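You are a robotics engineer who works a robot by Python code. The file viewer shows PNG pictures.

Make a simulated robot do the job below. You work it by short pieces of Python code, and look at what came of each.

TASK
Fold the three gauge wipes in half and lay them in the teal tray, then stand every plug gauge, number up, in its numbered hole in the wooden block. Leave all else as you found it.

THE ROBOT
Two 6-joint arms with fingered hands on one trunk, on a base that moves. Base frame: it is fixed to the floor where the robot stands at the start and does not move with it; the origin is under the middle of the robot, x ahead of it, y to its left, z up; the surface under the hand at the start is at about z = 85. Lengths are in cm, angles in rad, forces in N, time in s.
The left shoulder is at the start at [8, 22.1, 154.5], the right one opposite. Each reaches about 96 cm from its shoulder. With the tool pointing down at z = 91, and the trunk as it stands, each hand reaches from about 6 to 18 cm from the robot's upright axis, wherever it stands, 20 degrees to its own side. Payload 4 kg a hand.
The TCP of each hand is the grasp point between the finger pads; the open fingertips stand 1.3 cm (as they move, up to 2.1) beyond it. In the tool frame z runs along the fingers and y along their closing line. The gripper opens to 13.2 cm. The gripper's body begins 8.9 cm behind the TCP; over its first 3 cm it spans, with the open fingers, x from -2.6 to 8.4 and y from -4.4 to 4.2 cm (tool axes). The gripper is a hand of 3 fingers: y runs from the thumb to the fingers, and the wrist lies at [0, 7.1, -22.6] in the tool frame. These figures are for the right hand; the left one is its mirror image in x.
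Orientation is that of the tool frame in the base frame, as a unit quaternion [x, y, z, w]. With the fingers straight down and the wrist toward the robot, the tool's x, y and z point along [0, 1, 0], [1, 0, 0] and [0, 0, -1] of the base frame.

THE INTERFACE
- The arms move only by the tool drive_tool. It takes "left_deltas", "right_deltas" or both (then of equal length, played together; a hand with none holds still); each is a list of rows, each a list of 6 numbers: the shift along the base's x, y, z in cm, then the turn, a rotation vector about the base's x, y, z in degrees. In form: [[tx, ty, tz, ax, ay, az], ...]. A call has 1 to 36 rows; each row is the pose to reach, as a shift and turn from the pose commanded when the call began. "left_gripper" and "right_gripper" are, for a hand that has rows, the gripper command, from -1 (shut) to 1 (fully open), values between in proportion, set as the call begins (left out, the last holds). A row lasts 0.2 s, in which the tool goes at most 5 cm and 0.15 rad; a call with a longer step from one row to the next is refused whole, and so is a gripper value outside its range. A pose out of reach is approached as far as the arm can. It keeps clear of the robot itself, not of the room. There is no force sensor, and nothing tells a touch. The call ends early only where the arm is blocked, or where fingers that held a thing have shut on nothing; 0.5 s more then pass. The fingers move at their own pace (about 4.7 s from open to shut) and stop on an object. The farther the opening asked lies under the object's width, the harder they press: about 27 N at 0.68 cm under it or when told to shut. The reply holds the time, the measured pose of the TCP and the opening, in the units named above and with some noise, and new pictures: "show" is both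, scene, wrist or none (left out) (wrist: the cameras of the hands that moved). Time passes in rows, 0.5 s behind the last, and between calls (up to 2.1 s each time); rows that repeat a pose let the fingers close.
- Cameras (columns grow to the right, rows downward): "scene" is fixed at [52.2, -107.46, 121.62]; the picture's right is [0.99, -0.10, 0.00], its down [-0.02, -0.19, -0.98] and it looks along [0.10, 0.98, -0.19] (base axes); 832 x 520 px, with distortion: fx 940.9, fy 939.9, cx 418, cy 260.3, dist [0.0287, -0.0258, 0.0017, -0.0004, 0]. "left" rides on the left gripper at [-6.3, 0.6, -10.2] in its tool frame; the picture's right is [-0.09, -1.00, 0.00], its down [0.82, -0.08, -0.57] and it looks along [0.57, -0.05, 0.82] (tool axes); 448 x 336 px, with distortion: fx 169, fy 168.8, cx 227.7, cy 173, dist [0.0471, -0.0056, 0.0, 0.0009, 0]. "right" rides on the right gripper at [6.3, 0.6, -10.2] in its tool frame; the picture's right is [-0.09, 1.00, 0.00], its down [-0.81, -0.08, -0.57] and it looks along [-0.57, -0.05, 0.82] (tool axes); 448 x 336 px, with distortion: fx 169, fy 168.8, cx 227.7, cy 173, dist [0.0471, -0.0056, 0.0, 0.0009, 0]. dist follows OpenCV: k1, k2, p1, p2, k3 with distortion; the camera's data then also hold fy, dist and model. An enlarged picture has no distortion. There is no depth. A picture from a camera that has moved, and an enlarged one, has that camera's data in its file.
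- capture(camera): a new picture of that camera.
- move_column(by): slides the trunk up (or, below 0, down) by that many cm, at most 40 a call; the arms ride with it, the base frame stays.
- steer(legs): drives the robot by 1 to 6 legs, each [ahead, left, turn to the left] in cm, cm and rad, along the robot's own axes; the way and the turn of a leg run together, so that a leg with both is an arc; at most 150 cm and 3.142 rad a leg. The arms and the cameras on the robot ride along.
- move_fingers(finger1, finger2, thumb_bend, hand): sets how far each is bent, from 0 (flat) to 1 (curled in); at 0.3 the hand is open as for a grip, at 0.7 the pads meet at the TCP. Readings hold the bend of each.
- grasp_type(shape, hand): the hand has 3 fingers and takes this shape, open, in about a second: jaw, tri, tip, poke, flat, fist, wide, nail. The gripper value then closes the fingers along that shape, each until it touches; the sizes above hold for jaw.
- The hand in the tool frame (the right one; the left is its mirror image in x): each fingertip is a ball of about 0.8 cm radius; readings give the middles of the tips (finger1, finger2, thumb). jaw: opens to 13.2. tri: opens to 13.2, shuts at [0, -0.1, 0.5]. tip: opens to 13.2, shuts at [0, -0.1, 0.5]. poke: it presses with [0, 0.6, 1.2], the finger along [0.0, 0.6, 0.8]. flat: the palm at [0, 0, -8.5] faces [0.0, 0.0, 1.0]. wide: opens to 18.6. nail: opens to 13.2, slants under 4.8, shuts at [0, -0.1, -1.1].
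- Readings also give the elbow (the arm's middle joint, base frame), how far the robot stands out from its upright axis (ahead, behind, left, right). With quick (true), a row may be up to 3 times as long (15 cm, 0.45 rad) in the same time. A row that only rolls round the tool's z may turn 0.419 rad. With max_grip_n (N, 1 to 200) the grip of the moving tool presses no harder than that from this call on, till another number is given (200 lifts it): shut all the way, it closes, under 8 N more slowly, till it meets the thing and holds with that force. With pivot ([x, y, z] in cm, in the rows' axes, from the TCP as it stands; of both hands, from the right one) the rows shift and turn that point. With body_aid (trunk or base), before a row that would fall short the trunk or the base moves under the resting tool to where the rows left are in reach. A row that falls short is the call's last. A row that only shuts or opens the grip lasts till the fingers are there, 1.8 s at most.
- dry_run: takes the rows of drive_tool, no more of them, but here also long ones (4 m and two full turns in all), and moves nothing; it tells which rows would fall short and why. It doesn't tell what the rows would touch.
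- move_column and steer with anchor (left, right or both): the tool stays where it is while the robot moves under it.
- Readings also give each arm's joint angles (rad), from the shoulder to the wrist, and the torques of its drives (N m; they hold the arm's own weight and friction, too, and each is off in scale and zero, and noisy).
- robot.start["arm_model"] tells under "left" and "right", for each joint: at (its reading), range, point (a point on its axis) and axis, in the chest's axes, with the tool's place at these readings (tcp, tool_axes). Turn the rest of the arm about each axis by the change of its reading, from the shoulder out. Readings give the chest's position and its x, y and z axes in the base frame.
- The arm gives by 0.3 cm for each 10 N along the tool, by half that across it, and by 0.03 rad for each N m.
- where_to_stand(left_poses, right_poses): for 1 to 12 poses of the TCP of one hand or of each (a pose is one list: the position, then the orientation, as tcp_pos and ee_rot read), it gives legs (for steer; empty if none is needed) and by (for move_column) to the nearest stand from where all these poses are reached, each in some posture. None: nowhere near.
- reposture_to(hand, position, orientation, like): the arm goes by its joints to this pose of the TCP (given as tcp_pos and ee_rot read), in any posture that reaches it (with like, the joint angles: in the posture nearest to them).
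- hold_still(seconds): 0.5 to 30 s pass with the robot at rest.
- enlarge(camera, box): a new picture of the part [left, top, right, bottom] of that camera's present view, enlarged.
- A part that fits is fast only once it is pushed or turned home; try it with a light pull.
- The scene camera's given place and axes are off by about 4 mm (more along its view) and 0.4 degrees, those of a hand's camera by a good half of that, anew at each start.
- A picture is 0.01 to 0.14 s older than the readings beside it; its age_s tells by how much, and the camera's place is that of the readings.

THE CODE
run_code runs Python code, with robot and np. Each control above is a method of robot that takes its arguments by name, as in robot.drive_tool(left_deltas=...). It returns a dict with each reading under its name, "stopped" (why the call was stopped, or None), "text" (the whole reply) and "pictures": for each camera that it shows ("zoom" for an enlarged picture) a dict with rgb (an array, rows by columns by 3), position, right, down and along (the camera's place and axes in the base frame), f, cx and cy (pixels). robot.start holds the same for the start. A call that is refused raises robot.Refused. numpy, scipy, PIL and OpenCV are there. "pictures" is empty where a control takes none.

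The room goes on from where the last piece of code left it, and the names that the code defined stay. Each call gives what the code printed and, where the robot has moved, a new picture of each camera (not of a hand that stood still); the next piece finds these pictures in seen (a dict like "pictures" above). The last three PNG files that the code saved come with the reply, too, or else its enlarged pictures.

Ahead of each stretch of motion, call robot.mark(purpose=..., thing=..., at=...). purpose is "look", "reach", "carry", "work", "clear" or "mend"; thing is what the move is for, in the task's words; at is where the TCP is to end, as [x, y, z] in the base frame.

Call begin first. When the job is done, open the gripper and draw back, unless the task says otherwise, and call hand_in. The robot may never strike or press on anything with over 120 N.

Request:
begin()

```text
The code runs in /workdir/runs/start0.
clock: 0.0
left_tcp_pos: [72.81, 22.12, 101.4]
left_ee_rot: [0.685, 0.686, 0.174, 0.174]
left_finger_gap: 13.18
left_shape: jaw
left_bend: [0.3, 0.3, 0.3]
left_fingertips: [[-1.13, 7.37, 0.49], [1.25, 7.45, 0.49], [0.04, -7.53, 0.43]]
left_joint angles: [0.0, 0.639, 0.0, 0.99, 0.0, -1.826, 0.0]
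left_joint torques: [1.85, 20.28, -0.89, 6.86, 0.12, -0.2, -0.11]
left_elbow: [33.4, 22.1, 126.7]
right_tcp_pos: [65.71, -18.43, 100.1]
right_ee_rot: [0.707, 0.707, -0.001, -0.001]
right_finger_gap: 13.18
right_shape: jaw
right_bend: [0.3, 0.3, 0.3]
right_fingertips: [[1.2, 7.4, 0.57], [-1.18, 7.37, 0.47], [-0.02, -7.53, 0.4]]
right_joint angles: [-0.056, 0.922, 0.0, 0.407, 0.04, -2.023, 0.061]
right_joint torques: [-0.17, 21.43, -0.88, 6.76, -0.03, -0.63, 0.13]
right_elbow: [40.1, -20.3, 134.8]
trunk travel left (down, up): [-79.8, 4.2]
robot x, y, heading: [-0.19, 0.18, 0.001]
stands out: [81.0, 29.0, 29.0, 30.0]
chest position: [0.6, 0.02, 154.51]
chest axes: [[1.0, 0.0, -0.0039], [0.0, 1.0, -0.0001], [0.0039, 0.0001, 1.0]]
at 0 s; pictures: scene, right, left
```

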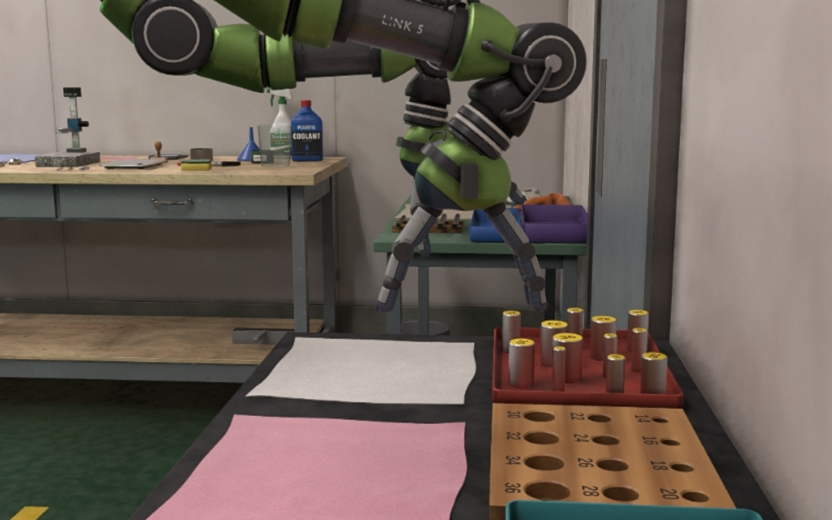

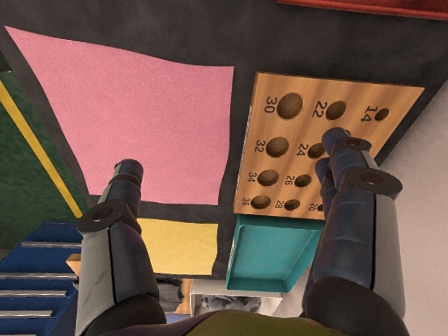

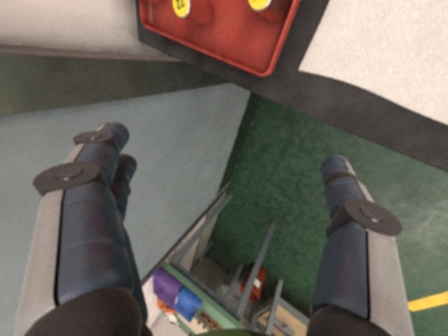

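```python
import numpy as np, cv2
from PIL import Image
print(robot.start.keys())
for k,v in robot.start['pictures'].items():
    print(k,{a:(b if a!='rgb' else b.shape) for a,b in v.items()})
print(robot.start['arm_model'])
print(robot.start['text'])
r=robot.enlarge(camera='scene',box=[480,290,700,420])
print({a:(b if a!='rgb' else b.shape) for a,b in r['pictures']['zoom'].items()})
r2=robot.enlarge(camera='scene',box=[470,380,790,520])
```

```text
dict_keys(['stopped', 'text', 'clock', 'left_tcp_pos', 'left_ee_rot', 'left_finger_gap', 'left_shape', 'left_bend', 'left_fingertips', 'left_joint angles', 'left_joint torques', 'left_elbow', 'right_tcp_pos', 'right_ee_rot', 'right_finger_gap', 'right_shape', 'right_bend', 'right_fingertips', 'right_joint angles', 'right_joint torques', 'right_elbow', 'trunk travel left (down, up)', 'robot x, y, heading', 'stands out', 'chest position', 'chest axes', 'pictures', 'arm_model'])
scene {'position': array([  52.2 , -107.46,  121.62]), 'right': array([ 0.9948, -0.102 ,  0.    ]), 'down': array([-0.0198, -0.1934, -0.9809]), 'along': array([ 0.1   ,  0.9758, -0.1944]), 'f': 940.9, 'cx': 418.0, 'cy': 260.3, 'fy': 939.9, 'dist': array([ 0.0287, -0.0258,  0.0017, -0.0004,  0.    ]), 'model': 'radial', 'age_s': 0.106, 'rgb': (520, 832, 3)}
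right {'position': array([ 66.15, -12.01, 110.29]), 'right': array([ 0.9958, -0.0915, -0.0014]), 'down': array([-0.074 , -0.8142,  0.5758]), 'along': array([-0.0538, -0.5734, -0.8175]), 'f': 169.0, 'cx': 227.7, 'cy': 173.0, 'fy': 168.8, 'dist': array([ 0.0471, -0.0056,  0.    ,  0.0009,  0.    ]), 'model': 'radial', 'age_s': 0.127, 'rgb': (336, 448, 3)}
left {'position': array([ 68.48,  15.76, 110.56]), 'right': array([-0.8747, -0.0951, -0.4754]), 'down': array([-0.3429,  0.8146,  0.4679]), 'along': array([ 0.3427,  0.5723, -0.7451]), 'f': 169.0, 'cx': 227.7, 'cy': 173.0, 'fy': 168.8, 'dist': array([ 0.0471, -0.0056,  0.    ,  0.0009,  0.    ]), 'model': 'radial', 'age_s': 0.102, 'rgb': (336, 448, 3)}
{'left': {'at': [0.00052, 0.63862, 0.0, 0.9903, 0.00052, -1.82509, 0.00017], 'range': [[-1.8675, 1.8675], [-1.15192, 2.16421], [0.0, 0.0], [0.03491, 2.56563], [-2.86234, 2.86234], [-2.00713, 2.00713], [-3.00197, 3.00197]], 'point': [[7.36, 22.06, 10.41], [7.4, 22.06, 0.05], [14.14, 22.07, -8.96], [32.91, 22.08, -27.7], [44.07, 22.09, -30.81], [67.28, 22.1, -29.37], [65.94, 22.09, -36.24]], 'axis': [[-0.0039, -0.0001, 1.0], [0.0005, -1.0, -0.0001], [0.0, 0.0, 0.0], [0.0005, -1.0, -0.0001], [-0.9981, -0.0005, -0.062], [0.0005, -1.0, 0.0004], [0.1911, 0.0004, 0.9816]], 'slides': [False, False, False, False, False, False, False], 'tcp': [72.03, 22.09, -52.53], 'tool_axes': [[-0.0007, 1.0, -0.0003], [0.8748, 0.0007, 0.4845], [0.4845, 0.0001, -0.8748]]}, 'right': {'at': [-0.05637, 0.92066, 0.0, 0.40736, 0.04032, -2.02249, 0.06056], 'range': [[-1.8675, 1.8675], [-1.15192, 2.16421], [0.0, 0.0], [0.03491, 2.56563], [-2.86234, 2.86234], [-2.00713, 2.00713], [-3.00197, 3.00197]], 'point': [[7.36, -22.1, 10.4], [7.4, -22.1, 0.04], [16.37, -21.6, -6.73], [39.57, -20.29, -19.51], [49.29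, -19.74, -25.79], [71.86, -18.47, -31.29], [67.39, -18.46, -36.68]], 'axis': [[0.0039, 0.0001, -1.0], [0.0564, -0.9984, 0.0001], [0.0, 0.0, 0.0], [0.0564, -0.9984, 0.0001], [0.9701, 0.0547, -0.2366], [0.0468, -0.9981, -0.0391], [-0.6378, 0.0003, -0.7702]], 'slides': [False, False, False, False, False, False, False], 'tcp': [64.93, -18.46, -53.9], 'tool_axes': [[-0.0002, 1.0, 0.0005], [1.0, 0.0001, 0.0065], [0.0065, 0.0005, -1.0]]}}
clock: 0.0
left_tcp_pos: [72.81, 22.12, 101.4]
left_ee_rot: [0.685, 0.686, 0.174, 0.174]
left_finger_gap: 13.18
left_shape: jaw
left_bend: [0.3, 0.3, 0.3]
left_fingertips: [[-1.13, 7.37, 0.49], [1.25, 7.45, 0.49], [0.04, -7.53, 0.43]]
left_joint angles: [0.0, 0.639, 0.0, 0.99, 0.0, -1.826, 0.0]
left_joint torques: [1.85, 20.28, -0.89, 6.86, 0.12, -0.2, -0.11]
left_elbow: [33.4, 22.1, 126.7]
right_tcp_pos: [65.71, -18.43, 100.1]
right_ee_rot: [0.707, 0.707, -0.001, -0.001]
right_finger_gap: 13.18
right_shape: jaw
right_bend: [0.3, 0.3, 0.3]
right_fingertips: [[1.2, 7.4, 0.57], [-1.18, 7.37, 0.47], [-0.02, -7.53, 0.4]]
right_joint angles: [-0.056, 0.922, 0.0, 0.407, 0.04, -2.023, 0.061]
right_joint torques: [-0.17, 21.43, -0.88, 6.76, -0.03, -0.63, 0.13]
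right_elbow: [40.1, -20.3, 134.8]
trunk travel left (down, up): [-79.8, 4.2]
robot x, y, heading: [-0.19, 0.18, 0.001]
stands out: [81.0, 29.0, 29.0, 30.0]
chest position: [0.6, 0.02, 154.51]
chest axes: [[1.0, 0.0, -0.0039], [0.0, 1.0, -0.0001], [0.0039, 0.0001, 1.0]]
{'position': array([  52.2 , -107.46,  121.62]), 'right': array([ 0.9948, -0.102 ,  0.    ]), 'down': array([-0.0198, -0.1934, -0.9809]), 'along': array([ 0.1   ,  0.9758, -0.1944]), 'f': 3566.9, 'cx': -234.8, 'cy': -99.4, 'age_s': 0.106, 'rgb': (518, 832, 3)}
at 0 s; pictures: 002_zoom.png, 003_zoom.png
```

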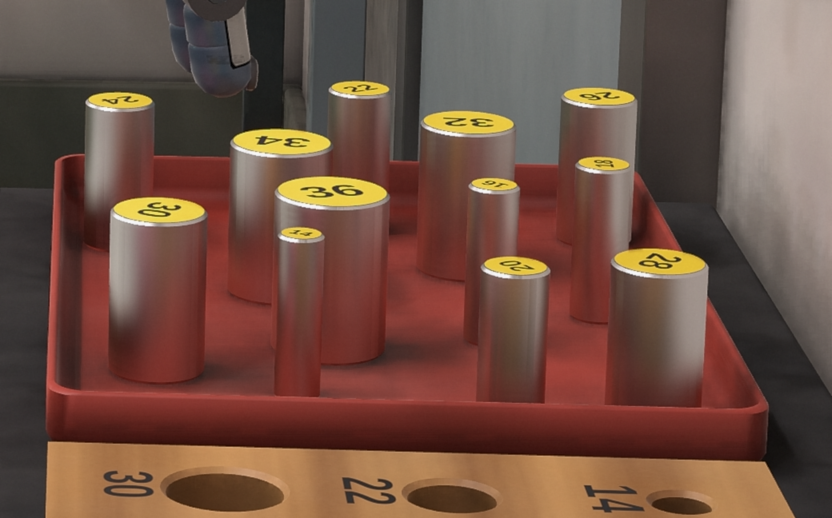

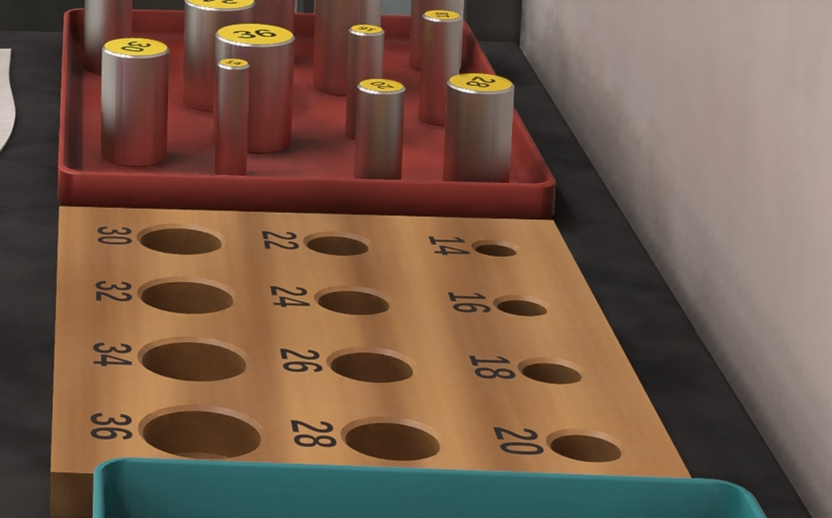

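```python
import os
print(os.getcwd(), os.listdir('.'))
S0=robot.start['pictures']
zr=robot.enlarge(camera='right',box=[0,0,448,336])['pictures']['zoom']
print({a:(b if a!='rgb' else b.shape) for a,b in zr.items()})
zl=robot.enlarge(camera='left',box=[0,0,448,336])['pictures']['zoom']
zs=robot.enlarge(camera='scene',box=[130,300,510,520])['pictures']['zoom']
```

```text
/workdir/runs/start0 ['now.json', '.link', '.new', '.mark', '.shown', 'printed.txt', 'pics']
{'position': array([ 66.15, -12.01, 110.29]), 'right': array([ 0.9958, -0.0915, -0.0014]), 'down': array([-0.074 , -0.8142,  0.5758]), 'along': array([-0.0538, -0.5734, -0.8175]), 'f': 173.6, 'cx': 227.8, 'cy': 170.9, 'age_s': 0.127, 'rgb': (333, 448, 3)}
at 0 s; pictures: 004_zoom.png, 005_zoom.png, 006_zoom.png
```

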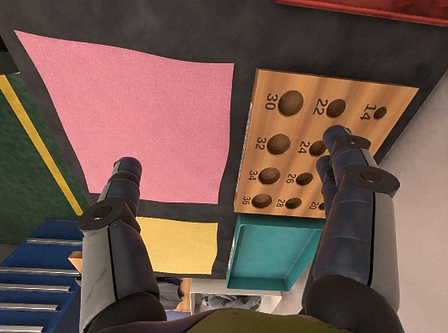

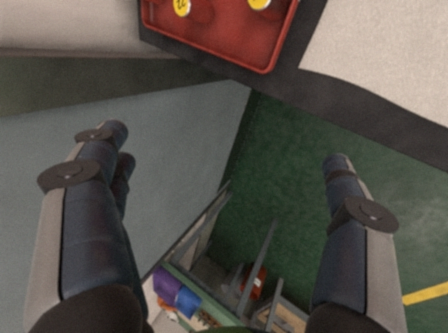

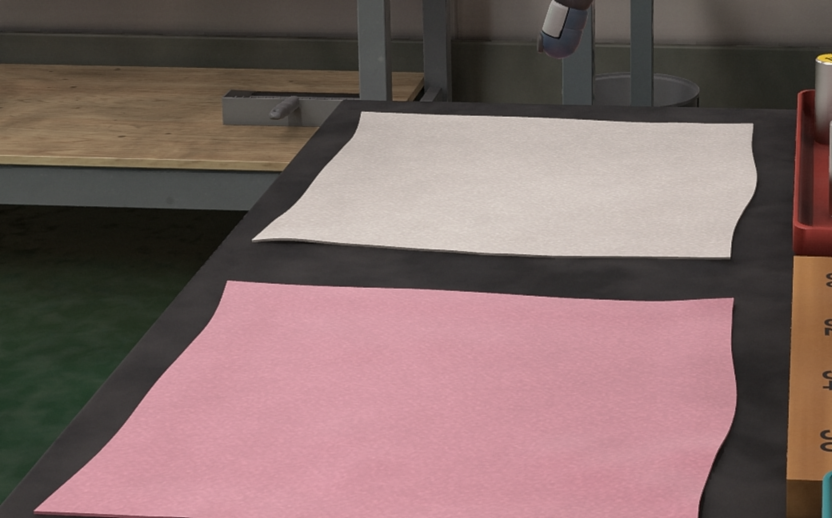

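```python
from scipy.spatial.transform import Rotation as Rot
def ray(p,u,v):
    f=p['f']; fy=p.get('fy',f)
    if 'dist' in p:
        K=np.array([[f,0,p['cx']],[0,fy,p['cy']],[0,0,1.]])
        x,y=cv2.undistortPoints(np.array([[[u,v]]],float),K,np.array(p['dist'],float))[0,0]
    else:
        x=(u-p['cx'])/f; y=(v-p['cy'])/fy
    d=np.array(p['along'])+x*np.array(p['right'])+y*np.array(p['down'])
    return np.array(p['position'],float), d/np.linalg.norm(d)
def onz(p,u,v,z):
    o,d=ray(p,u,v); return o+d*(z-o[2])/d[2]
def proj(p,P):
    P=np.atleast_2d(np.array(P,float))-np.array(p['position'])
    c=np.stack([P@np.array(p['right']),P@np.array(p['down']),P@np.array(p['along'])],1)
    x=c[:,0]/c[:,2]; y=c[:,1]/c[:,2]
    if 'dist' in p:
        k1,k2,p1,p2,k3=p['dist']; r2=x*x+y*y
        s=1+k1*r2+k2*r2**2+k3*r2**3
        x,y=x*s+2*p1*x*y+p2*(r2+2*x*x), y*s+p1*(r2+2*y*y)+2*p2*x*y
    return np.stack([p['f']*x+p['cx'],p.get('fy',p['f'])*y+p['cy']],1)
def tri(obs):
    A=np.zeros((3,3));b=np.zeros(3)
    rs=[ray(*o) for o in obs]
    for o,d in rs:
        M=np.eye(3)-np.outer(d,d);A+=M;b+=M@o
    P=np.linalg.solve(A,b)
    return P,[round(float(np.linalg.norm(np.cross(P-o,d))),2) for o,d in rs]
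def ortho(p,x0,x1,y0,y1,z,s=10):
    # picture: up=+x, left=+y
    xs=np.arange(x1,x0,-1/s); ys=np.arange(y1,y0,-1/s)
    X,Y=np.meshgrid(xs,ys,indexing='ij')
    P=np.stack([X.ravel(),Y.ravel(),np.full(X.size,z)],1)
    uv=proj(p,P)
    front=((P-np.array(p['position']))@np.array(p['along']))
    c=(P-np.array(p['position'])); c/=np.linalg.norm(c,axis=1)[:,None]
    uv[(c@np.array(p['along']))<0.45]=-100
    uv=uv.reshape(X.shape+(2,)).astype(np.float32)
    return cv2.remap(np.ascontiguousarray(p['rgb']),uv[...,0],uv[...,1],cv2.INTER_CUBIC)
def grid(im,x0,x1,y0,y1,s=10,step=5):
    im=im.copy()
    for x in range(int(np.ceil(x0/step)*step),int(x1)+1,step):
        r=int((x1-x)*s); 
        ov=im.copy(); cv2.line(ov,(0,r),(im.shape[1],r),(255,255,255),1); im=cv2.addWeighted(ov,0.3,im,0.7,0)
        cv2.putText(im,str(x),(2,r-2),0,0.4,(255,255,0),1)
    for y in range(int(np.ceil(y0/step)*step),int(y1)+1,step):
        c=int((y1-y)*s)
        ov=im.copy(); cv2.line(ov,(c,0),(c,im.shape[0]),(255,255,255),1); im=cv2.addWeighted(ov,0.3,im,0.7,0)
        cv2.putText(im,str(y),(c+2,12),0,0.4,(255,255,0),1)
    return im
def save(im,name): Image.fromarray(np.asarray(im).astype(np.uint8)).save(name)
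def up(p,k=3,box=None):
    im=p['rgb'] if box is None else p['rgb'][box[1]:box[3],box[0]:box[2]]
    return cv2.resize(np.ascontiguousarray(im),None,fx=k,fy=k,interpolation=cv2.INTER_CUBIC)
np.set_printoptions(precision=2,suppress=True,linewidth=160)
sc,rc,lc=S0['scene'],S0['right'],S0['left']
print('pink far corner',tri([(sc,466,423),(rc,234,67)]))
print('pink near corner',tri([(sc,234,415),(rc,5,26)]))
print('white corner',tri([(sc,475,343),(lc,299,70)]))
print('block corner',tri([(sc,492.5,404),(rc,257,72)]))
print('block corner',tri([(sc,683,409),(rc,425,87)]))
print('hole30',tri([(sc,539.5,416.5),(rc,290,106)]))
print('hole36',tri([(sc,547,491),(rc,260,203)]))
print('hole14',tri([(sc,660,420),(rc,382,114)]))
B=(30,100,-90,30)
save(grid(ortho(sc,*B,85),*B),'o_s.png');save(grid(ortho(rc,*B,85),*B),'o_r.png');save(up(rc,3),'r_up.png')
```

```text
pink far corner (array([ 66.85, -13.61,  85.18]), [0.1, 0.1])
pink near corner (array([42.16, -8.08, 85.  ]), [0.02, 0.02])
white corner (array([72.63, 16.73, 85.01]), [0.23, 0.23])
block corner (array([ 69.48, -14.21,  87.4 ]), [0.18, 0.18])
block corner (array([ 88.85, -17.92,  87.44]), [0.14, 0.14])
hole30 (array([ 73.65, -18.34,  87.4 ]), [0.1, 0.1])
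hole36 (array([ 70.23, -35.55,  87.43]), [0.16, 0.16])
hole14 (array([ 85.42, -20.63,  87.41]), [0.12, 0.12])
at 0 s; pictures: o_s.png, o_r.png, r_up.png
```

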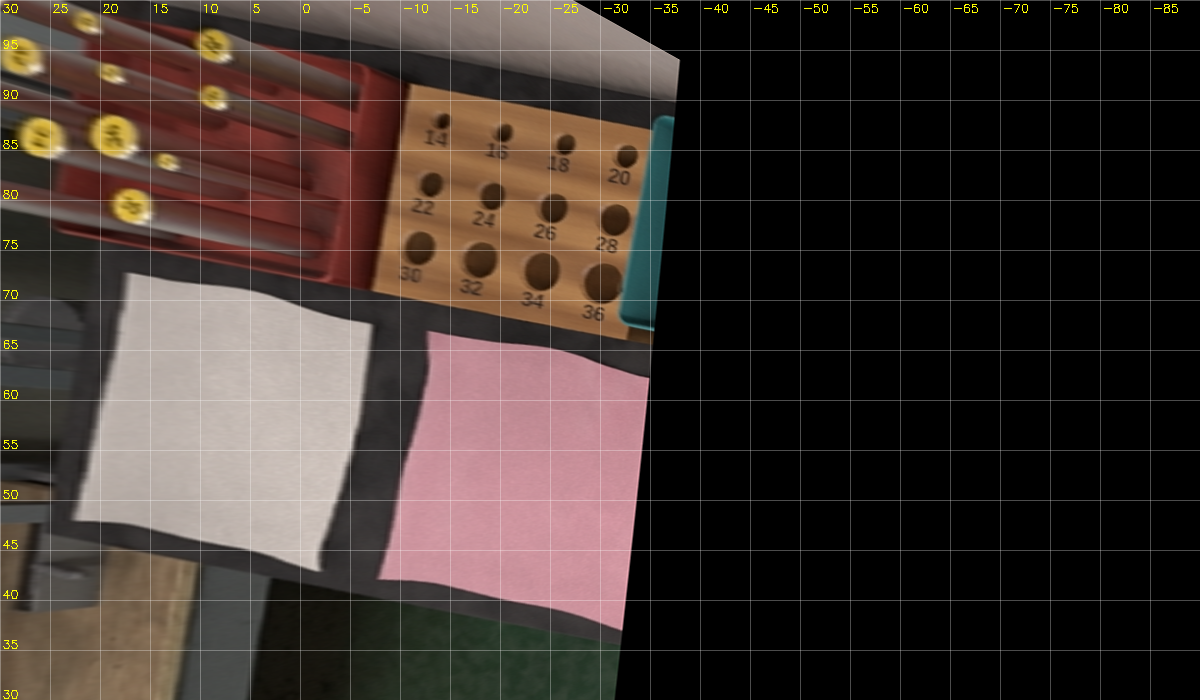

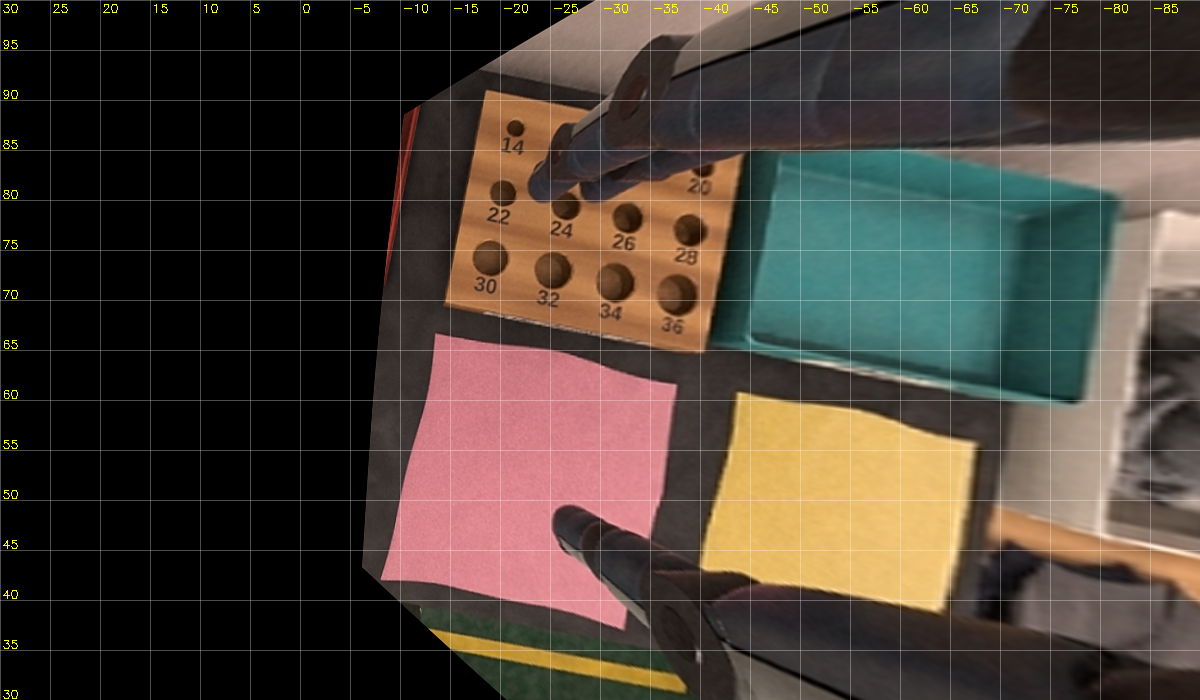

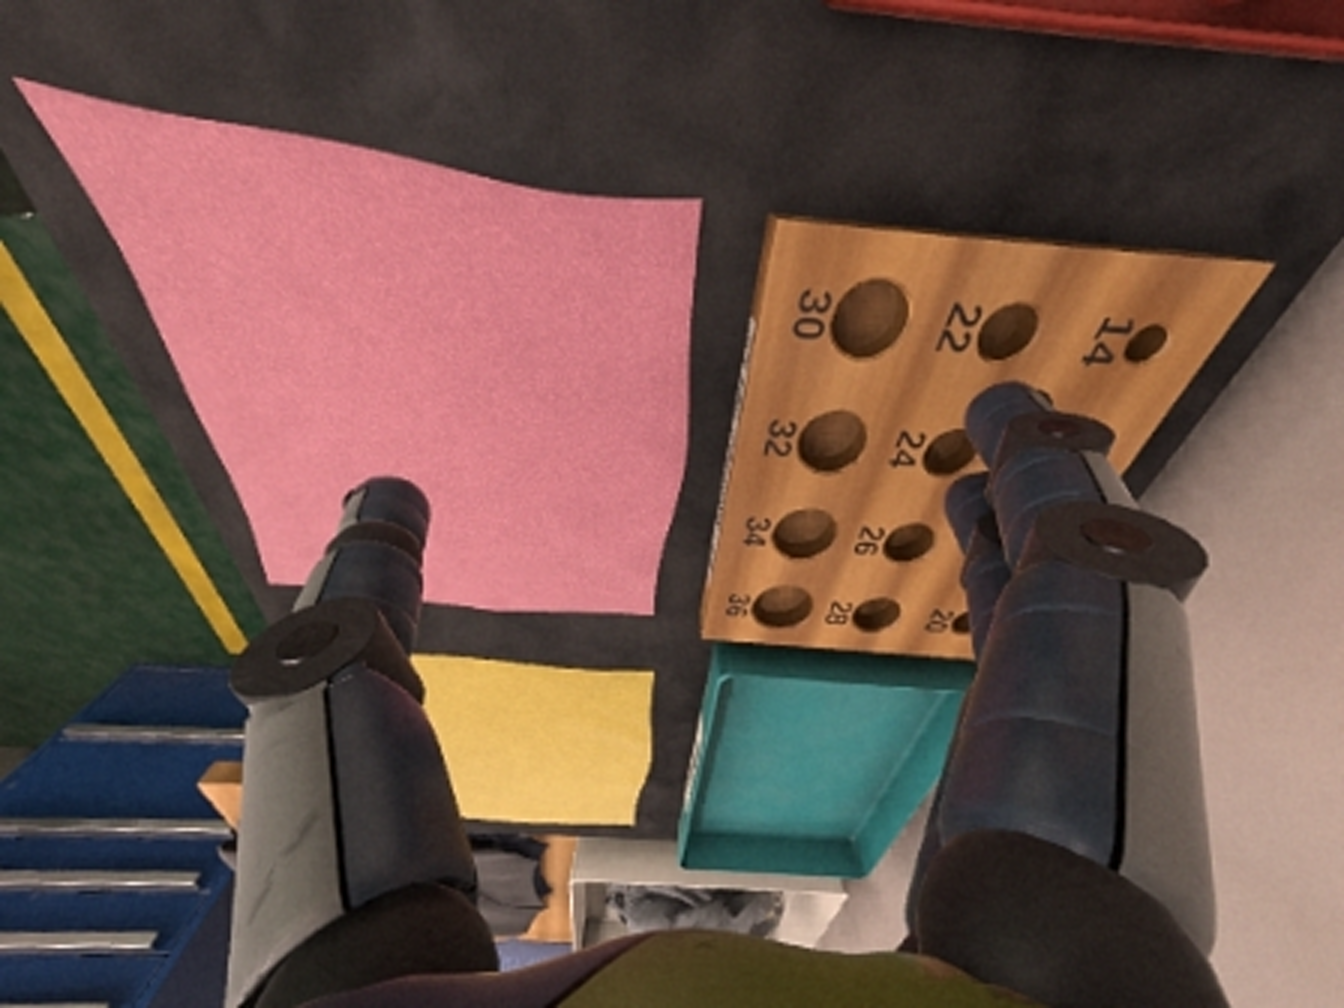

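```python
from scipy.optimize import least_squares
AM=robot.start['arm_model']
def _rot(ax,a):
    x,y,z=ax; c=np.cos(a); s=np.sin(a); C=1-c
    return np.array([[c+x*x*C,x*y*C-z*s,x*z*C+y*s],[y*x*C+z*s,c+y*y*C,y*z*C-x*s],[z*x*C-y*s,z*y*C+x*s,c+z*z*C]])
MM={}
for h in ('left','right'):
    m=AM[h]; ax=np.array(m['axis'],float); n=np.linalg.norm(ax,axis=1); n[n==0]=1
    U_,_,V_=np.linalg.svd(np.array(m['tool_axes']).T)
    MM[h]=dict(at=np.array(m['at']),ax=ax/n[:,None],pt=np.array(m['point']),rg=np.array(m['range']),tcp=np.array(m['tcp']),R=U_@V_)
IDX=[0,1,3,4,5,6]
def fk(h,q,full=False):
    m=MM[h]; R=np.eye(3); t=np.zeros(3); pts=[];axs=[]
    for i in IDX:
        pts.append(R@m['pt'][i]+t); axs.append(R@m['ax'][i])
        Ri=_rot(m['ax'][i],q[i]-m['at'][i]); ti=m['pt'][i]-Ri@m['pt'][i]
        t=R@ti+t; R=R@Ri
    p=R@m['tcp']+t; Rt=R@m['R']
    return (p,Rt,np.array(pts),np.array(axs)) if full else (p,Rt)
def ik1(h,p,R,q0,it=60,lim=True):
    q=np.array(q0,float); rg=MM[h]['rg']
    for k in range(it):
        pp,RR,pts,axs=fk(h,q,True)
        e=np.r_[(p-pp)/30,Rot.from_matrix(R@RR.T).as_rotvec()]
        if np.abs(e).max()<1e-4: break
        J=np.r_[np.cross(axs,pp-pts).T/30,axs.T]
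        dq=J.T@np.linalg.solve(J@J.T+1e-3*np.eye(6),e)
        dq*=min(1,0.4/np.abs(dq).max())
        q[IDX]+=dq
        if lim: q=np.clip(q,rg[:,0],rg[:,1])
    return q,np.abs(e).max()
def margin(h,q):
    rg=MM[h]['rg']; return np.minimum(q-rg[:,0],rg[:,1]-q)[IDX].min()
def ikall(h,p,R):
    out=[]
    for j5 in (-2.2,0,2.2):
      for j6 in (-1,1):
        for j7 in (-2.3,0,2.3):
            q,e=ik1(h,p,R,[0,0.4,0,1.0,j5,j6,j7],40)
            if e<2e-3 and not any(np.abs(q-o).max()<0.05 for o in out): out.append(q)
    return out
TH=np.radians(-10.85)
Uv=np.array([np.cos(TH),np.sin(TH),0]);Vv=np.array([-np.sin(TH),np.cos(TH),0]);Zv=np.array([0,0,1.])
RT=np.stack([Uv,Vv,Zv],1)
def T2B(p): return RT@np.array(p,float)
def B2T(p): return RT.T@np.array(p,float)
R0=np.array([[0,1,0],[1,0,0],[0,0,-1.]]).T
def Rz(d): return _rot([0,0,1],np.radians(d))
def Ry(d): return _rot([0,1,0],np.radians(d))
def Rx(d): return _rot([1,0,0],np.radians(d))
def ori(yaw,tilt=0): # in table/robot axes; tilt>0: fingers point forward
    return Ry(-tilt)@Rz(yaw)@R0
for zc in (154.5,140):
  for yaw in (0,180):
    for (x,y,z,tl) in [(55,-9,86,0),(50,-9,86,0),(50,-9,105,0),(55,-9,105,15),(75,-9,103,20),(70,-9,88,30)]:
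        s=ikall('right',np.array([x,y,z-zc]),ori(yaw,tl))
        print(zc,yaw,(x,y,z,tl),[np.round(q[IDX],2).tolist() for q in s])
# teal tray
for (u,v) in [(240,215),(227.5,289),(287,292),(242,226),(231,279),(284,280)]:
    print((u,v),[B2T(onz(rc,u,v,z)) for z in (85.3,89,90,91)])
for (u,v) in [(508,502),(757,510)]:
    print('scene',[B2T(onz(sc,u,v,z)) for z in (88,89,90,91)])
```

```text
154.5 0 (55, -9, 86, 0) []
154.5 0 (50, -9, 86, 0) [[-0.26, 0.45, 0.81, 0.18, -1.94, 0.26]]
154.5 0 (50, -9, 105, 0) []
154.5 0 (55, -9, 105, 15) []
154.5 0 (75, -9, 103, 20) []
154.5 0 (70, -9, 88, 30) []
154.5 180 (55, -9, 86, 0) [[-0.31, 0.15, 1.25, -0.29, -0.75, -2.68], [-0.31, 0.15, 1.25, 2.85, 0.75, 0.46]]
154.5 180 (50, -9, 86, 0) [[-0.35, 0.02, 1.41, -0.32, -0.79, -2.64], [-0.35, 0.02, 1.41, 2.82, 0.79, 0.51]]
154.5 180 (50, -9, 105, 0) [[-0.35, 0.03, 1.95, -0.23, -1.33, -2.81]]
154.5 180 (55, -9, 105, 15) [[-0.36, -0.0, 1.91, -0.35, -1.01, -2.74], [-0.36, -0.0, 1.91, 2.8, 1.01, 0.4]]
154.5 180 (75, -9, 103, 20) [[-0.24, 0.47, 1.18, -0.35, -0.65, -2.73], [-0.24, 0.47, 1.18, 2.79, 0.65, 0.41]]
154.5 180 (70, -9, 88, 30) [[-0.28, 0.37, 0.8, -1.72, -0.27, -1.31], [-0.28, 0.37, 0.8, 1.42, 0.27, 1.83]]
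140 0 (55, -9, 86, 0) []
140 0 (50, -9, 86, 0) []
140 0 (50, -9, 105, 0) []
140 0 (55, -9, 105, 15) []
140 0 (75, -9, 103, 20) []
140 0 (70, -9, 88, 30) [[-0.22, 0.6, 1.06, 0.04, -1.84, 0.23]]
140 180 (55, -9, 86, 0) [[-0.31, 0.12, 1.71, -0.22, -1.17, -2.81]]
140 180 (50, -9, 86, 0) [[-0.35, 0.0, 1.85, -0.24, -1.2, -2.78]]
140 180 (50, -9, 105, 0) [[-0.35, 0.23, 2.18, -0.23, -1.75, -2.91]]
140 180 (55, -9, 105, 15) [[-0.36, 0.17, 2.17, -0.29, -1.42, -2.88], [-0.36, 0.17, 2.17, 2.85, 1.42, 0.26]]
140 180 (75, -9, 103, 20) [[-0.24, 0.54, 1.5, -0.25, -1.02, -2.89]]
140 180 (70, -9, 88, 30) [[-0.28, 0.24, 1.43, -0.55, -0.52, -2.55], [-0.28, 0.24, 1.43, 2.59, 0.52, 0.59]]
(240, 215) [array([ 72.68, -27.78,  85.3 ]), array([ 71.87, -23.57,  89.  ]), array([ 71.65, -22.44,  90.  ]), array([ 71.44, -21.3 ,  91.  ])]
(227.5, 289) [array([ 73.5 , -64.57,  85.3 ]), array([ 72.57, -54.91,  89.  ]), array([ 72.32, -52.3 ,  90.  ]), array([ 72.07, -49.69,  91.  ])]
(287, 292) [array([ 93.86, -64.34,  85.3 ]), array([ 89.91, -54.71,  89.  ]), array([ 88.85, -52.11,  90.  ]), array([ 87.78, -49.51,  91.  ])]
(242, 226) [array([ 73.65, -31.45,  85.3 ]), array([ 72.7 , -26.69,  89.  ]), array([ 72.45, -25.41,  90.  ]), array([ 72.19, -24.12,  91.  ])]
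(231, 279) [array([ 73.91, -57.41,  85.3 ]), array([ 72.92, -48.82,  89.  ]), array([ 72.66, -46.49,  90.  ]), array([ 72.39, -44.17,  91.  ])]
(284, 280) [array([ 90.48, -56.05,  85.3 ]), array([ 87.04, -47.65,  89.  ]), array([ 86.11, -45.39,  90.  ]), array([ 85.18, -43.12,  91.  ])]
scene [array([ 72.55, -25.14,  88.  ]), array([ 72.51, -27.24,  89.  ]), array([ 72.48, -29.34,  90.  ]), array([ 72.45, -31.44,  91.  ])]
scene [array([ 91.97, -24.71,  88.  ]), array([ 91.37, -26.82,  89.  ]), array([ 90.76, -28.94,  90.  ]), array([ 90.15, -31.05,  91.  ])]
at 0 s; pictures: none, as the robot has not moved
```

```python
z1=robot.enlarge(camera='right',box=[210,195,340,305])['pictures']['zoom']
z2=robot.enlarge(camera='right',box=[0,190,200,336])['pictures']['zoom']
z3=robot.enlarge(camera='left',box=[120,0,340,110])['pictures']['zoom']
save(up(z1,2),'z1.png');save(up(z2,2),'z2.png');save(up(z3,2),'z3.png')
print(z1['rgb'].shape,z2['rgb'].shape,z3['rgb'].shape)
```

```text
(333, 448, 3) (333, 448, 3) (333, 448, 3)
at 0 s; pictures: z1.png, z2.png, z3.png
```

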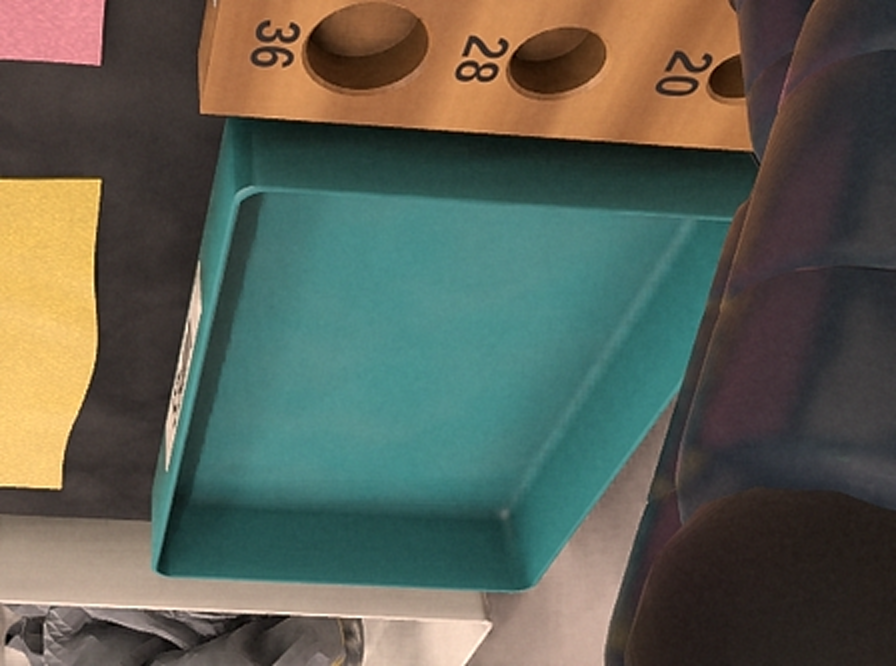

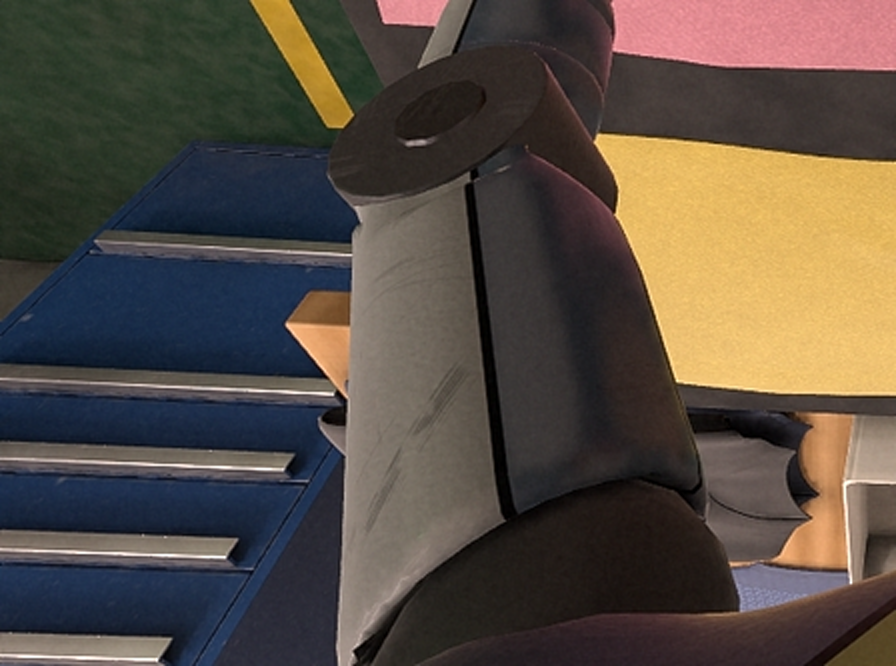

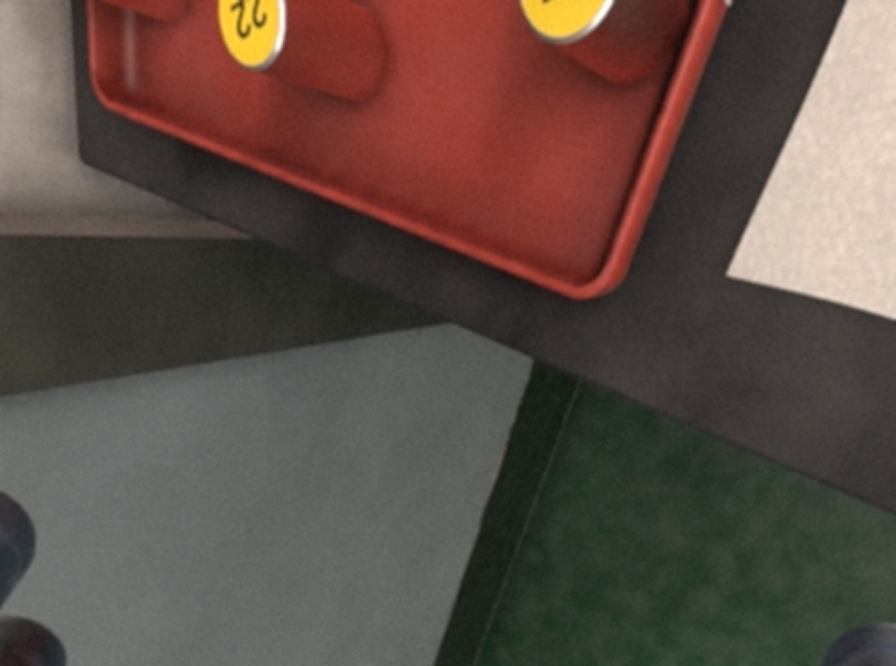

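```python
print('cabinet foot',B2T(onz(z2,195/2,143/2,0)),B2T(onz(z2,195/2,143/2,6)),B2T(onz(z2,330/2,150/2,0)))
print('orange',[B2T(onz(z2,290/2,322/2,z)) for z in (45,60,75,85)])
print('yellow line',B2T(onz(z2,340/2,125/2,0)),B2T(onz(z2,265/2,0,0)))
print('table end',B2T(onz(z2,800/2,411/2,85)), 'front',B2T(onz(z2,345/2,0,85)))
print('white bin',[B2T(onz(z1,490/2,622/2,z)) for z in (70,80,85,90)])
print('table back',B2T(onz(sc,690,370,85)),B2T(onz(sc,780,515,85)),B2T(onz(rc,440,90,85)),B2T(onz(z3,82/2,160/2,85)))
print('table front',B2T(onz(sc,140,510,85)),B2T(onz(sc,285,336,85)))
for nm,pp in dict(teal_floor=[(500,515),(182,508)]).items():
    print(nm,[B2T(onz(z1,a/2,b/2,85.3)) for a,b in pp])
print([B2T(onz(z1,a/2,b/2,88.7)) for a,b in [(240,190),(158,572),(535,588),(715,218),(680,385)]])
for nm,pp in dict(white=[(361,112),(753,124),(731,257),(252,240)],pink=[(227,281),(734,298)]).items():
    print(nm,[B2T(onz(zs,a,b,85.1)) for a,b in pp])
for zc in (150,140,130,122):
  for (x,y,z,tl) in [(49,-8.5,86.5,0),(49,-8.5,102,0),(65,-8.5,100,0),(80,-8.5,88,0),(82,-8.5,98,20),(71,-8.5,88,20)]:
        s=ikall('right',np.array([x,y,z-zc]),ori(180,tl))
        s=[q for q in s if q[5]<0]
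        print(zc,(x,y,z,tl),[(np.round(q[IDX],2).tolist(),np.round(fk('right',q,True)[2][2]+[0,0,zc],0)) for q in s])
```

```text
cabinet foot [ -92.2  -149.83    0.  ] [ -83.53 -141.64    6.  ] [ -64.77 -149.35    0.  ]
orange [array([ -33.33, -131.36,   45.  ]), array([ -10.23, -101.03,   60.  ]), array([ 12.88, -70.7 ,  75.  ]), array([ 28.28, -50.48,  85.  ])]
yellow line [ -59.57 -140.91    0.  ] [ -59.95 -106.97    0.  ]
table end [ 58.1 -59.   85. ] front [ 41.39 -23.69  85.  ]
white bin [array([ 109.72, -112.33,   70.  ]), array([ 99.18, -84.29,  80.  ]), array([ 93.9 , -70.27,  85.  ]), array([ 88.63, -56.24,  90.  ])]
table back [95.69 20.62 85.  ] [ 95.49 -19.14  85.  ] [95.01 -1.25 85.  ] [94.86 34.3  85.  ]
table front [ 41.31 -22.99  85.  ] [41.38 31.5  85.  ]
teal_floor [array([ 90.3 , -55.95,  85.3 ]), array([ 73.87, -56.83,  85.3 ])]
[array([ 72.43, -26.93,  88.7 ]), array([ 72.54, -55.69,  88.7 ]), array([ 91.04, -55.63,  88.7 ]), array([ 88.21, -26.81,  88.7 ]), array([ 91.  , -36.91,  88.7 ])]
white [array([43.07, 30.55, 85.1 ]), array([68.28, 29.99, 85.1 ]), array([67.86,  5.46, 85.1 ]), array([42.61,  5.87, 85.1 ])]
pink [array([42.99, -0.21, 85.1 ]), array([68.23, -0.34, 85.1 ])]
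150 (49, -8.5, 86.5, 0) [([-0.38, -0.03, 1.61, -0.3, -0.94, -2.67], array([ 10., -21., 112.]))]
150 (49, -8.5, 102, 0) [([-0.38, 0.02, 2.01, -0.24, -1.38, -2.8], array([ 12., -20., 113.]))]
150 (65, -8.5, 100, 0) [([-0.26, 0.4, 1.43, -0.18, -1.17, -2.86], array([ 25., -17., 117.]))]
150 (80, -8.5, 88, 0) []
150 (82, -8.5, 98, 20) [([-0.22, 0.75, 0.68, -0.47, -0.44, -2.6], array([ 35., -16., 125.]))]
150 (71, -8.5, 88, 20) [([-0.27, 0.4, 0.98, -0.61, -0.42, -2.44], array([ 25., -17., 117.]))]
140 (49, -8.5, 86.5, 0) [([-0.38, -0.02, 1.89, -0.25, -1.22, -2.76], array([ 11., -21., 102.]))]
140 (49, -8.5, 102, 0) [([-0.38, 0.16, 2.17, -0.24, -1.67, -2.87], array([ 17., -19., 104.]))]
140 (65, -8.5, 100, 0) [([-0.26, 0.48, 1.61, -0.17, -1.42, -2.91], array([ 28., -17., 109.]))]
140 (80, -8.5, 88, 0) []
140 (82, -8.5, 98, 20) [([-0.22, 0.71, 1.04, -0.29, -0.74, -2.81], array([ 34., -16., 114.]))]
140 (71, -8.5, 88, 20) [([-0.27, 0.35, 1.34, -0.37, -0.7, -2.72], array([ 23., -18., 106.]))]
130 (49, -8.5, 86.5, 0) [([-0.38, 0.07, 2.09, -0.24, -1.51, -2.83], array([ 14., -20.,  93.]))]
130 (49, -8.5, 102, 0) [([-0.38, 0.37, 2.26, -0.26, -1.96, -2.95], array([ 23., -16.,  97.]))]
130 (65, -8.5, 100, 0) [([-0.26, 0.62, 1.71, -0.17, -1.65, -2.95], array([ 31., -16., 102.]))]
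130 (80, -8.5, 88, 0) [([-0.2, 0.94, 0.73, -0.16, -0.99, -2.9], array([ 39., -16., 111.]))]
130 (82, -8.5, 98, 20) [([-0.22, 0.78, 1.22, -0.23, -0.98, -2.9], array([ 36., -16., 106.]))]
130 (71, -8.5, 88, 20) [([-0.27, 0.4, 1.57, -0.29, -0.96, -2.84], array([ 25., -17.,  97.]))]
122 (49, -8.5, 86.5, 0) [([-0.38, 0.2, 2.2, -0.24, -1.74, -2.89], array([ 18., -18.,  86.]))]
122 (49, -8.5, 102, 0) []
122 (65, -8.5, 100, 0) [([-0.26, 0.76, 1.73, -0.17, -1.81, -2.98], array([ 35., -15.,  98.]))]
122 (80, -8.5, 88, 0) [([-0.2, 0.97, 0.9, -0.14, -1.19, -2.93], array([ 40., -15., 104.]))]
122 (82, -8.5, 98, 20) [([-0.22, 0.87, 1.29, -0.21, -1.13, -2.94], array([ 38., -15., 101.]))]
122 (71, -8.5, 88, 20) [([-0.27, 0.48, 1.69, -0.25, -1.15, -2.9], array([ 27., -17.,  91.]))]
at 0 s; pictures: none, as the robot has not moved
```

```python
LAST=dict(robot.start)
def meas(h,r=None):
    r=r or LAST
    return np.array(r[h+'_tcp_pos'],float),Rot.from_quat(r[h+'_ee_rot']).as_matrix()
CMD={h:meas(h) for h in ('left','right')}
LOG=[]
def note(r,show=True):
    global LAST
    LAST={**LAST,**r}; LOG.append({k:v for k,v in r.items() if k!='pictures'})
    if show: status()
    return r
def status(hs=('left','right')):
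    r=LAST
    print('t',r['clock'],'stopped',r['stopped'],'base',r['robot x, y, heading'],'chest',r['chest position'],'out',r['stands out'])
    for h in hs:
        p,R=meas(h)
        print(' ',h,'T',B2T(p),'err',B2T(p-CMD[h][0]),'rot err',np.degrees(B2T(Rot.from_matrix(R@CMD[h][1].T).as_rotvec())),'gap',r[h+'_finger_gap'],'q',np.array(r[h+'_joint angles'])[IDX])
        print('     tips',np.array(r[h+'_fingertips']).tolist(),'tq',np.array(r[h+'_joint torques'])[IDX])
def rows_of(h,poses):
    p0,R0_=CMD[h]
    return [[float(x) for x in np.r_[p-p0,np.degrees(Rot.from_matrix(R@R0_.T).as_rotvec())]] for p,R in poses]
def check(h,poses,verbose=True):
    q=np.array(LAST[h+'_joint angles'],float); C=np.array(LAST['chest axes']).T; c=np.array(LAST['chest position'])
    mm=9;me=0;mdq=0;pp,RR=CMD[h];ms=0;ma=0
    for i,(p,R) in enumerate(poses):
        q2,e=ik1(h,C.T@(p-c),C.T@R,q); mdq=max(mdq,np.abs(q2-q).max()); q=q2; me=max(me,e)
        if i>1: mm=min(mm,margin(h,q))
        ms=max(ms,np.linalg.norm(p-pp)); ma=max(ma,Rot.from_matrix(R@RR.T).magnitude()); pp,RR=p,R
    if verbose: print(h,'n',len(poses),'ikerr %.4f margin %.2f dq %.2f step %.2f ang %.3f'%(me,mm,mdq,ms,ma),'qend',q[IDX])
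    return me,mm,q
def drive(L=None,R=None,gl=None,gr=None,dry=False,verbose=True,**kw):
    a={}
    if L is not None: a['left_deltas']=rows_of('left',L)
    if R is not None: a['right_deltas']=rows_of('right',R)
    if dry:
        if L is not None: check('left',L)
        if R is not None: check('right',R)
        r=robot.dry_run(**a); print(r['text']); return r
    if gl is not None: a['left_gripper']=float(gl)
    if gr is not None: a['right_gripper']=float(gr)
    r=robot.drive_tool(**a,**kw)
    if L is not None: CMD['left']=L[-1]
    if R is not None: CMD['right']=R[-1]
    note(r,False)
    if verbose: status([h for h,x in (('left',L),('right',R)) if x is not None])
    if r['stopped']: print('STOPPED',r['stopped'],r['text'][:600])
    return r
def sm(s): s=np.clip(s,0,1); return s*s*(3-2*s)
def trap(n,a=0.2):
    t=(np.arange(n)+0.5)/n; v=np.minimum(1,np.minimum(t,1-t)/a); s=np.cumsum(v); return s/s[-1]
def gv(w): return float(np.clip(2*w/13.2-1,-1,1))
Lp=[];Rp=[]
for s in trap(28,0.15):
    for h,sg,out,t0 in (('left',1,Lp,29.0),('right',-1,Rp,0)):
        p0=CMD[h][0]
        p=np.array([p0[0]+(50-p0[0])*sm(s/0.9), p0[1]+(sg*8.5-p0[1])*sm((s-0.55)/0.45), p0[2]+(112-p0[2])*sm((s-0.1)/0.9)])
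        out.append((p,ori(-sg*180*s,t0*(1-sm(s)))))
drive(Lp,Rp,dry=True)
```

```text
left n 28 ikerr 0.0001 margin 0.16 dq 0.14 step 2.16 ang 0.136 qend [-0.37  0.1   2.1  -0.24 -1.53 -2.84]
right n 28 ikerr 2.3194 margin 0.00 dq 3.16 step 1.65 ang 0.132 qend [-0.37  0.12  2.08 -0.23 -1.55  3.  ]
left hand would fall short: row 28 (row 28: joint 5 at its end (1 is at the shoulder); short by 0.1 cm and 4.852 rad; another posture of the arm reaches the last pose; with body_aid the robot looks for a place from which the rows are in reach)
right hand would fall short: row 4, 5, 6, 7, 8, 9, 10, 11, 12, 13, 14, 15, 16, 17, 18, 19, 20, 21, 22, 23, 24, 25, 26, 27, 28 (row 4: joint 5 at its end (1 is at the shoulder); short by 0.3 cm and 0.052 rad; another posture of the arm reaches the last pose; with body_aid the robot looks for a place from which the rows are in reach)
left fingertips at the last pose, as now bent (base frame): [[42.4, 9.7, 111.6], [42.4, 7.3, 111.6], [57.3, 8.5, 111.7]]
right fingertips at the last pose, as now bent (base frame): [[42.2, -9.7, 111.7], [42.2, -7.3, 111.7], [57.1, -8.5, 111.8]]
at 0 s; pictures: scene
```

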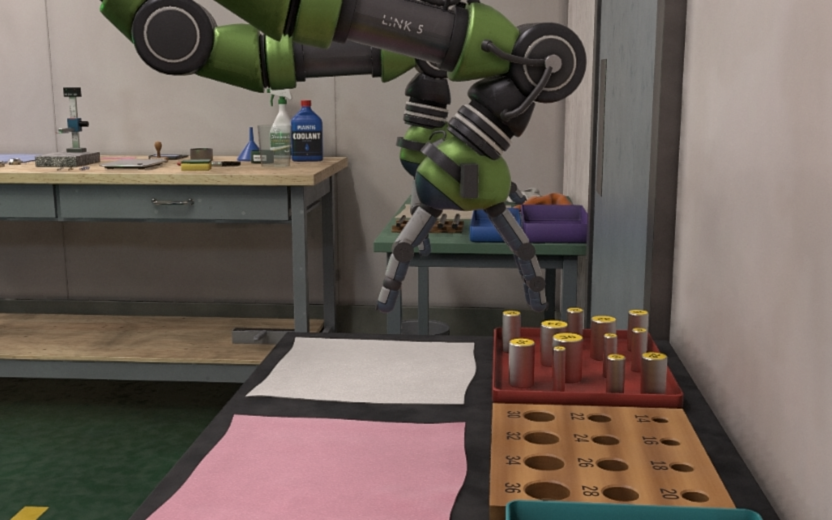

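```python
def rows_of(h,poses):
    p0,R0_=CMD[h]; out=[]; prev=np.zeros(3)
    for p,R in poses:
        v=Rot.from_matrix(R@R0_.T).as_rotvec(); n=np.linalg.norm(v)
        if n>1e-6:
            v2=v*(1-2*np.pi/n)
            if np.linalg.norm(v2-prev)<np.linalg.norm(v-prev): v=v2
        prev=v; out.append([float(x) for x in np.r_[p-p0,np.degrees(v)]])
    return out
Lp=[];Rp=[]
for s in trap(28,0.15):
    for h,sg,out in (('left',1,Lp),('right',-1,Rp)):
        p0=CMD[h][0]
        tl=29*(1-sm(s)) if h=='left' else 14*np.sin(np.pi*s)*(1-s)
        p=np.array([p0[0]+(50-p0[0])*sm((s-0.2)/0.8), p0[1]+(sg*8.5-p0[1])*sm((s-0.55)/0.45), p0[2]+(112-p0[2])*sm((s-0.3)/0.7)])
        out.append((p,ori(-sg*180*s,tl)))
r=drive(Lp,Rp,dry=True)
```

```text
left n 28 ikerr 0.0001 margin 0.16 dq 0.15 step 2.59 ang 0.136 qend [-0.37  0.1   2.1  -0.24 -1.53 -2.84]
right n 28 ikerr 0.0424 margin 0.00 dq 0.20 step 2.00 ang 0.134 qend [-0.37  0.1   2.1  -0.24 -1.53 -2.84]
right hand would fall short: row 3, 4, 5, 6, 7, 8, 9, 10, 11, 12 (row 3: joint 5 at its end (1 is at the shoulder); short by 0.2 cm and 0.087 rad; another posture of the arm reaches the last pose; with body_aid the robot looks for a place from which the rows are in reach)
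left fingertips at the last pose, as now bent (base frame): [[42.4, 9.7, 111.6], [42.4, 7.3, 111.6], [57.3, 8.5, 111.7]]
right fingertips at the last pose, as now bent (base frame): [[42.2, -9.7, 111.7], [42.2, -7.3, 111.7], [57.1, -8.5, 111.8]]
at 0 s; pictures: scene
```

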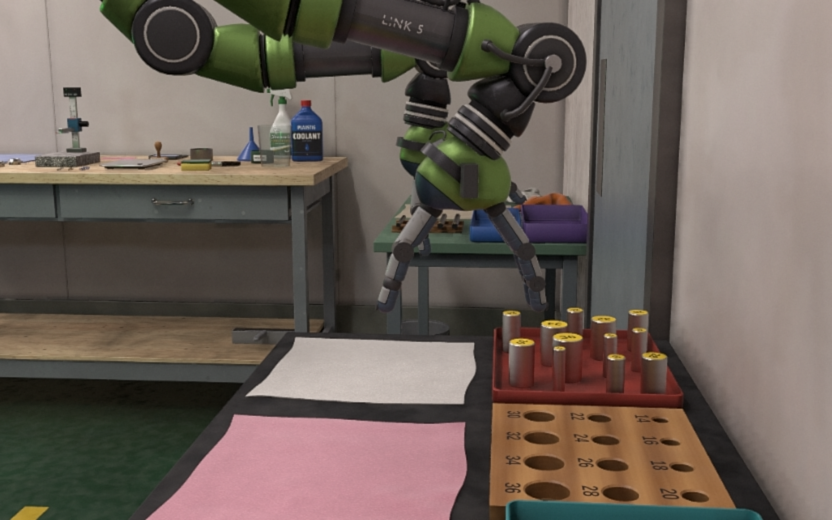

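```python
def chest():
    return np.array(LAST['chest position']),np.array(LAST['chest axes']).T
def fkw(h,q):
    c,C=chest(); p,R=fk(h,q); 
    U_,_,V_=np.linalg.svd(C@R)
    return C@p+c,U_@V_
def ikw(h,p,R,q0):
    c,C=chest(); return ik1(h,C.T@(p-c),C.T@R,q0)
Lp=[];Rp=[]
for h,sg,out in (('left',1,Lp),('right',-1,Rp)):
    q0=np.array(LAST[h+'_joint angles'])
    pe,Re=np.array([50,sg*8.5,112]),ori(180,0)
    q1,e=ikw(h,pe,Re,[-0.37,0.1,0,2.1,-0.24,-1.53,-2.84])
    for s in trap(26,0.15):
        w=np.array([sm((s-0.5)/0.5),sm((s-0.1)/0.9),0,sm((s-0.1)/0.9),s,0,s]); w[5]=s
        q=q0+(q1-q0)*w
        q[5]+=(0.42 if h=='right' else 0.2)*np.sin(np.pi*s)
        out.append(fkw(h,q))
    out[-1]=(pe,Re)
for a,b in zip(Lp[::2],Rp[::2]): print(a[0],a[1][:,2],b[0],b[1][:,2])
r=drive(Lp,Rp,dry=True)
```

```text
[ 72.54  21.96 101.73] [ 0.48 -0.01 -0.87] [ 65.61 -18.35 100.36] [ 0.01  0.01 -1.  ]
[ 73.42  21.02 101.95] [ 0.51 -0.08 -0.85] [ 67.45 -17.32  99.91] [ 0.09  0.09 -0.99]
[ 74.57  19.34 102.46] [ 0.54 -0.22 -0.81] [ 70.5  -15.5   99.64] [ 0.2   0.23 -0.95]
[ 74.94  17.78 103.38] [ 0.54 -0.35 -0.77] [ 73.37 -13.77 100.01] [ 0.3   0.36 -0.88]
[ 74.34  16.57 104.63] [ 0.51 -0.45 -0.73] [ 75.32 -12.41 101.07] [ 0.35  0.47 -0.81]
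[ 72.71  15.85 106.03] [ 0.46 -0.52 -0.72] [ 75.74 -11.6  102.7 ] [ 0.35  0.55 -0.76]
[ 70.13  15.69 107.46] [ 0.4  -0.54 -0.74] [ 74.39 -11.49 104.68] [ 0.33  0.58 -0.74]
[ 66.59  14.27 108.82] [ 0.31 -0.54 -0.78] [ 71.1  -10.41 106.8 ] [ 0.29  0.57 -0.77]
[ 62.2   11.17 110.03] [ 0.21 -0.49 -0.84] [ 66.11  -8.01 108.83] [ 0.22  0.52 -0.83]
[ 57.47   8.26 111.02] [ 0.11 -0.4  -0.91] [ 60.34  -6.03 110.55] [ 0.14  0.42 -0.89]
[ 53.29   6.76 111.71] [ 0.05 -0.27 -0.96] [ 54.95  -5.56 111.71] [ 0.08  0.28 -0.96]
[ 50.68   7.2  112.01] [ 0.01 -0.11 -0.99] [ 51.26  -6.86 112.12] [ 0.03  0.11 -0.99]
[ 50.04   8.31 112.01] [ 0.   -0.01 -1.  ] [ 50.1   -8.29 112.03] [ 0.    0.01 -1.  ]
left n 26 ikerr 0.0000 margin 0.16 dq 0.13 step 2.89 ang 0.169 qend [-0.37  0.1   2.1  -0.24 -1.53 -2.84]
right n 26 ikerr 0.0051 margin 0.08 dq 0.13 step 3.21 ang 0.167 qend [-0.37  0.1   2.1  -0.24 -1.53 -2.84]
every row is in reach
left fingertips at the last pose, as now bent (base frame): [[42.4, 9.7, 111.6], [42.4, 7.3, 111.6], [57.3, 8.5, 111.7]]
right fingertips at the last pose, as now bent (base frame): [[42.2, -9.7, 111.7], [42.2, -7.3, 111.7], [57.1, -8.5, 111.8]]
at 0 s; pictures: scene
```

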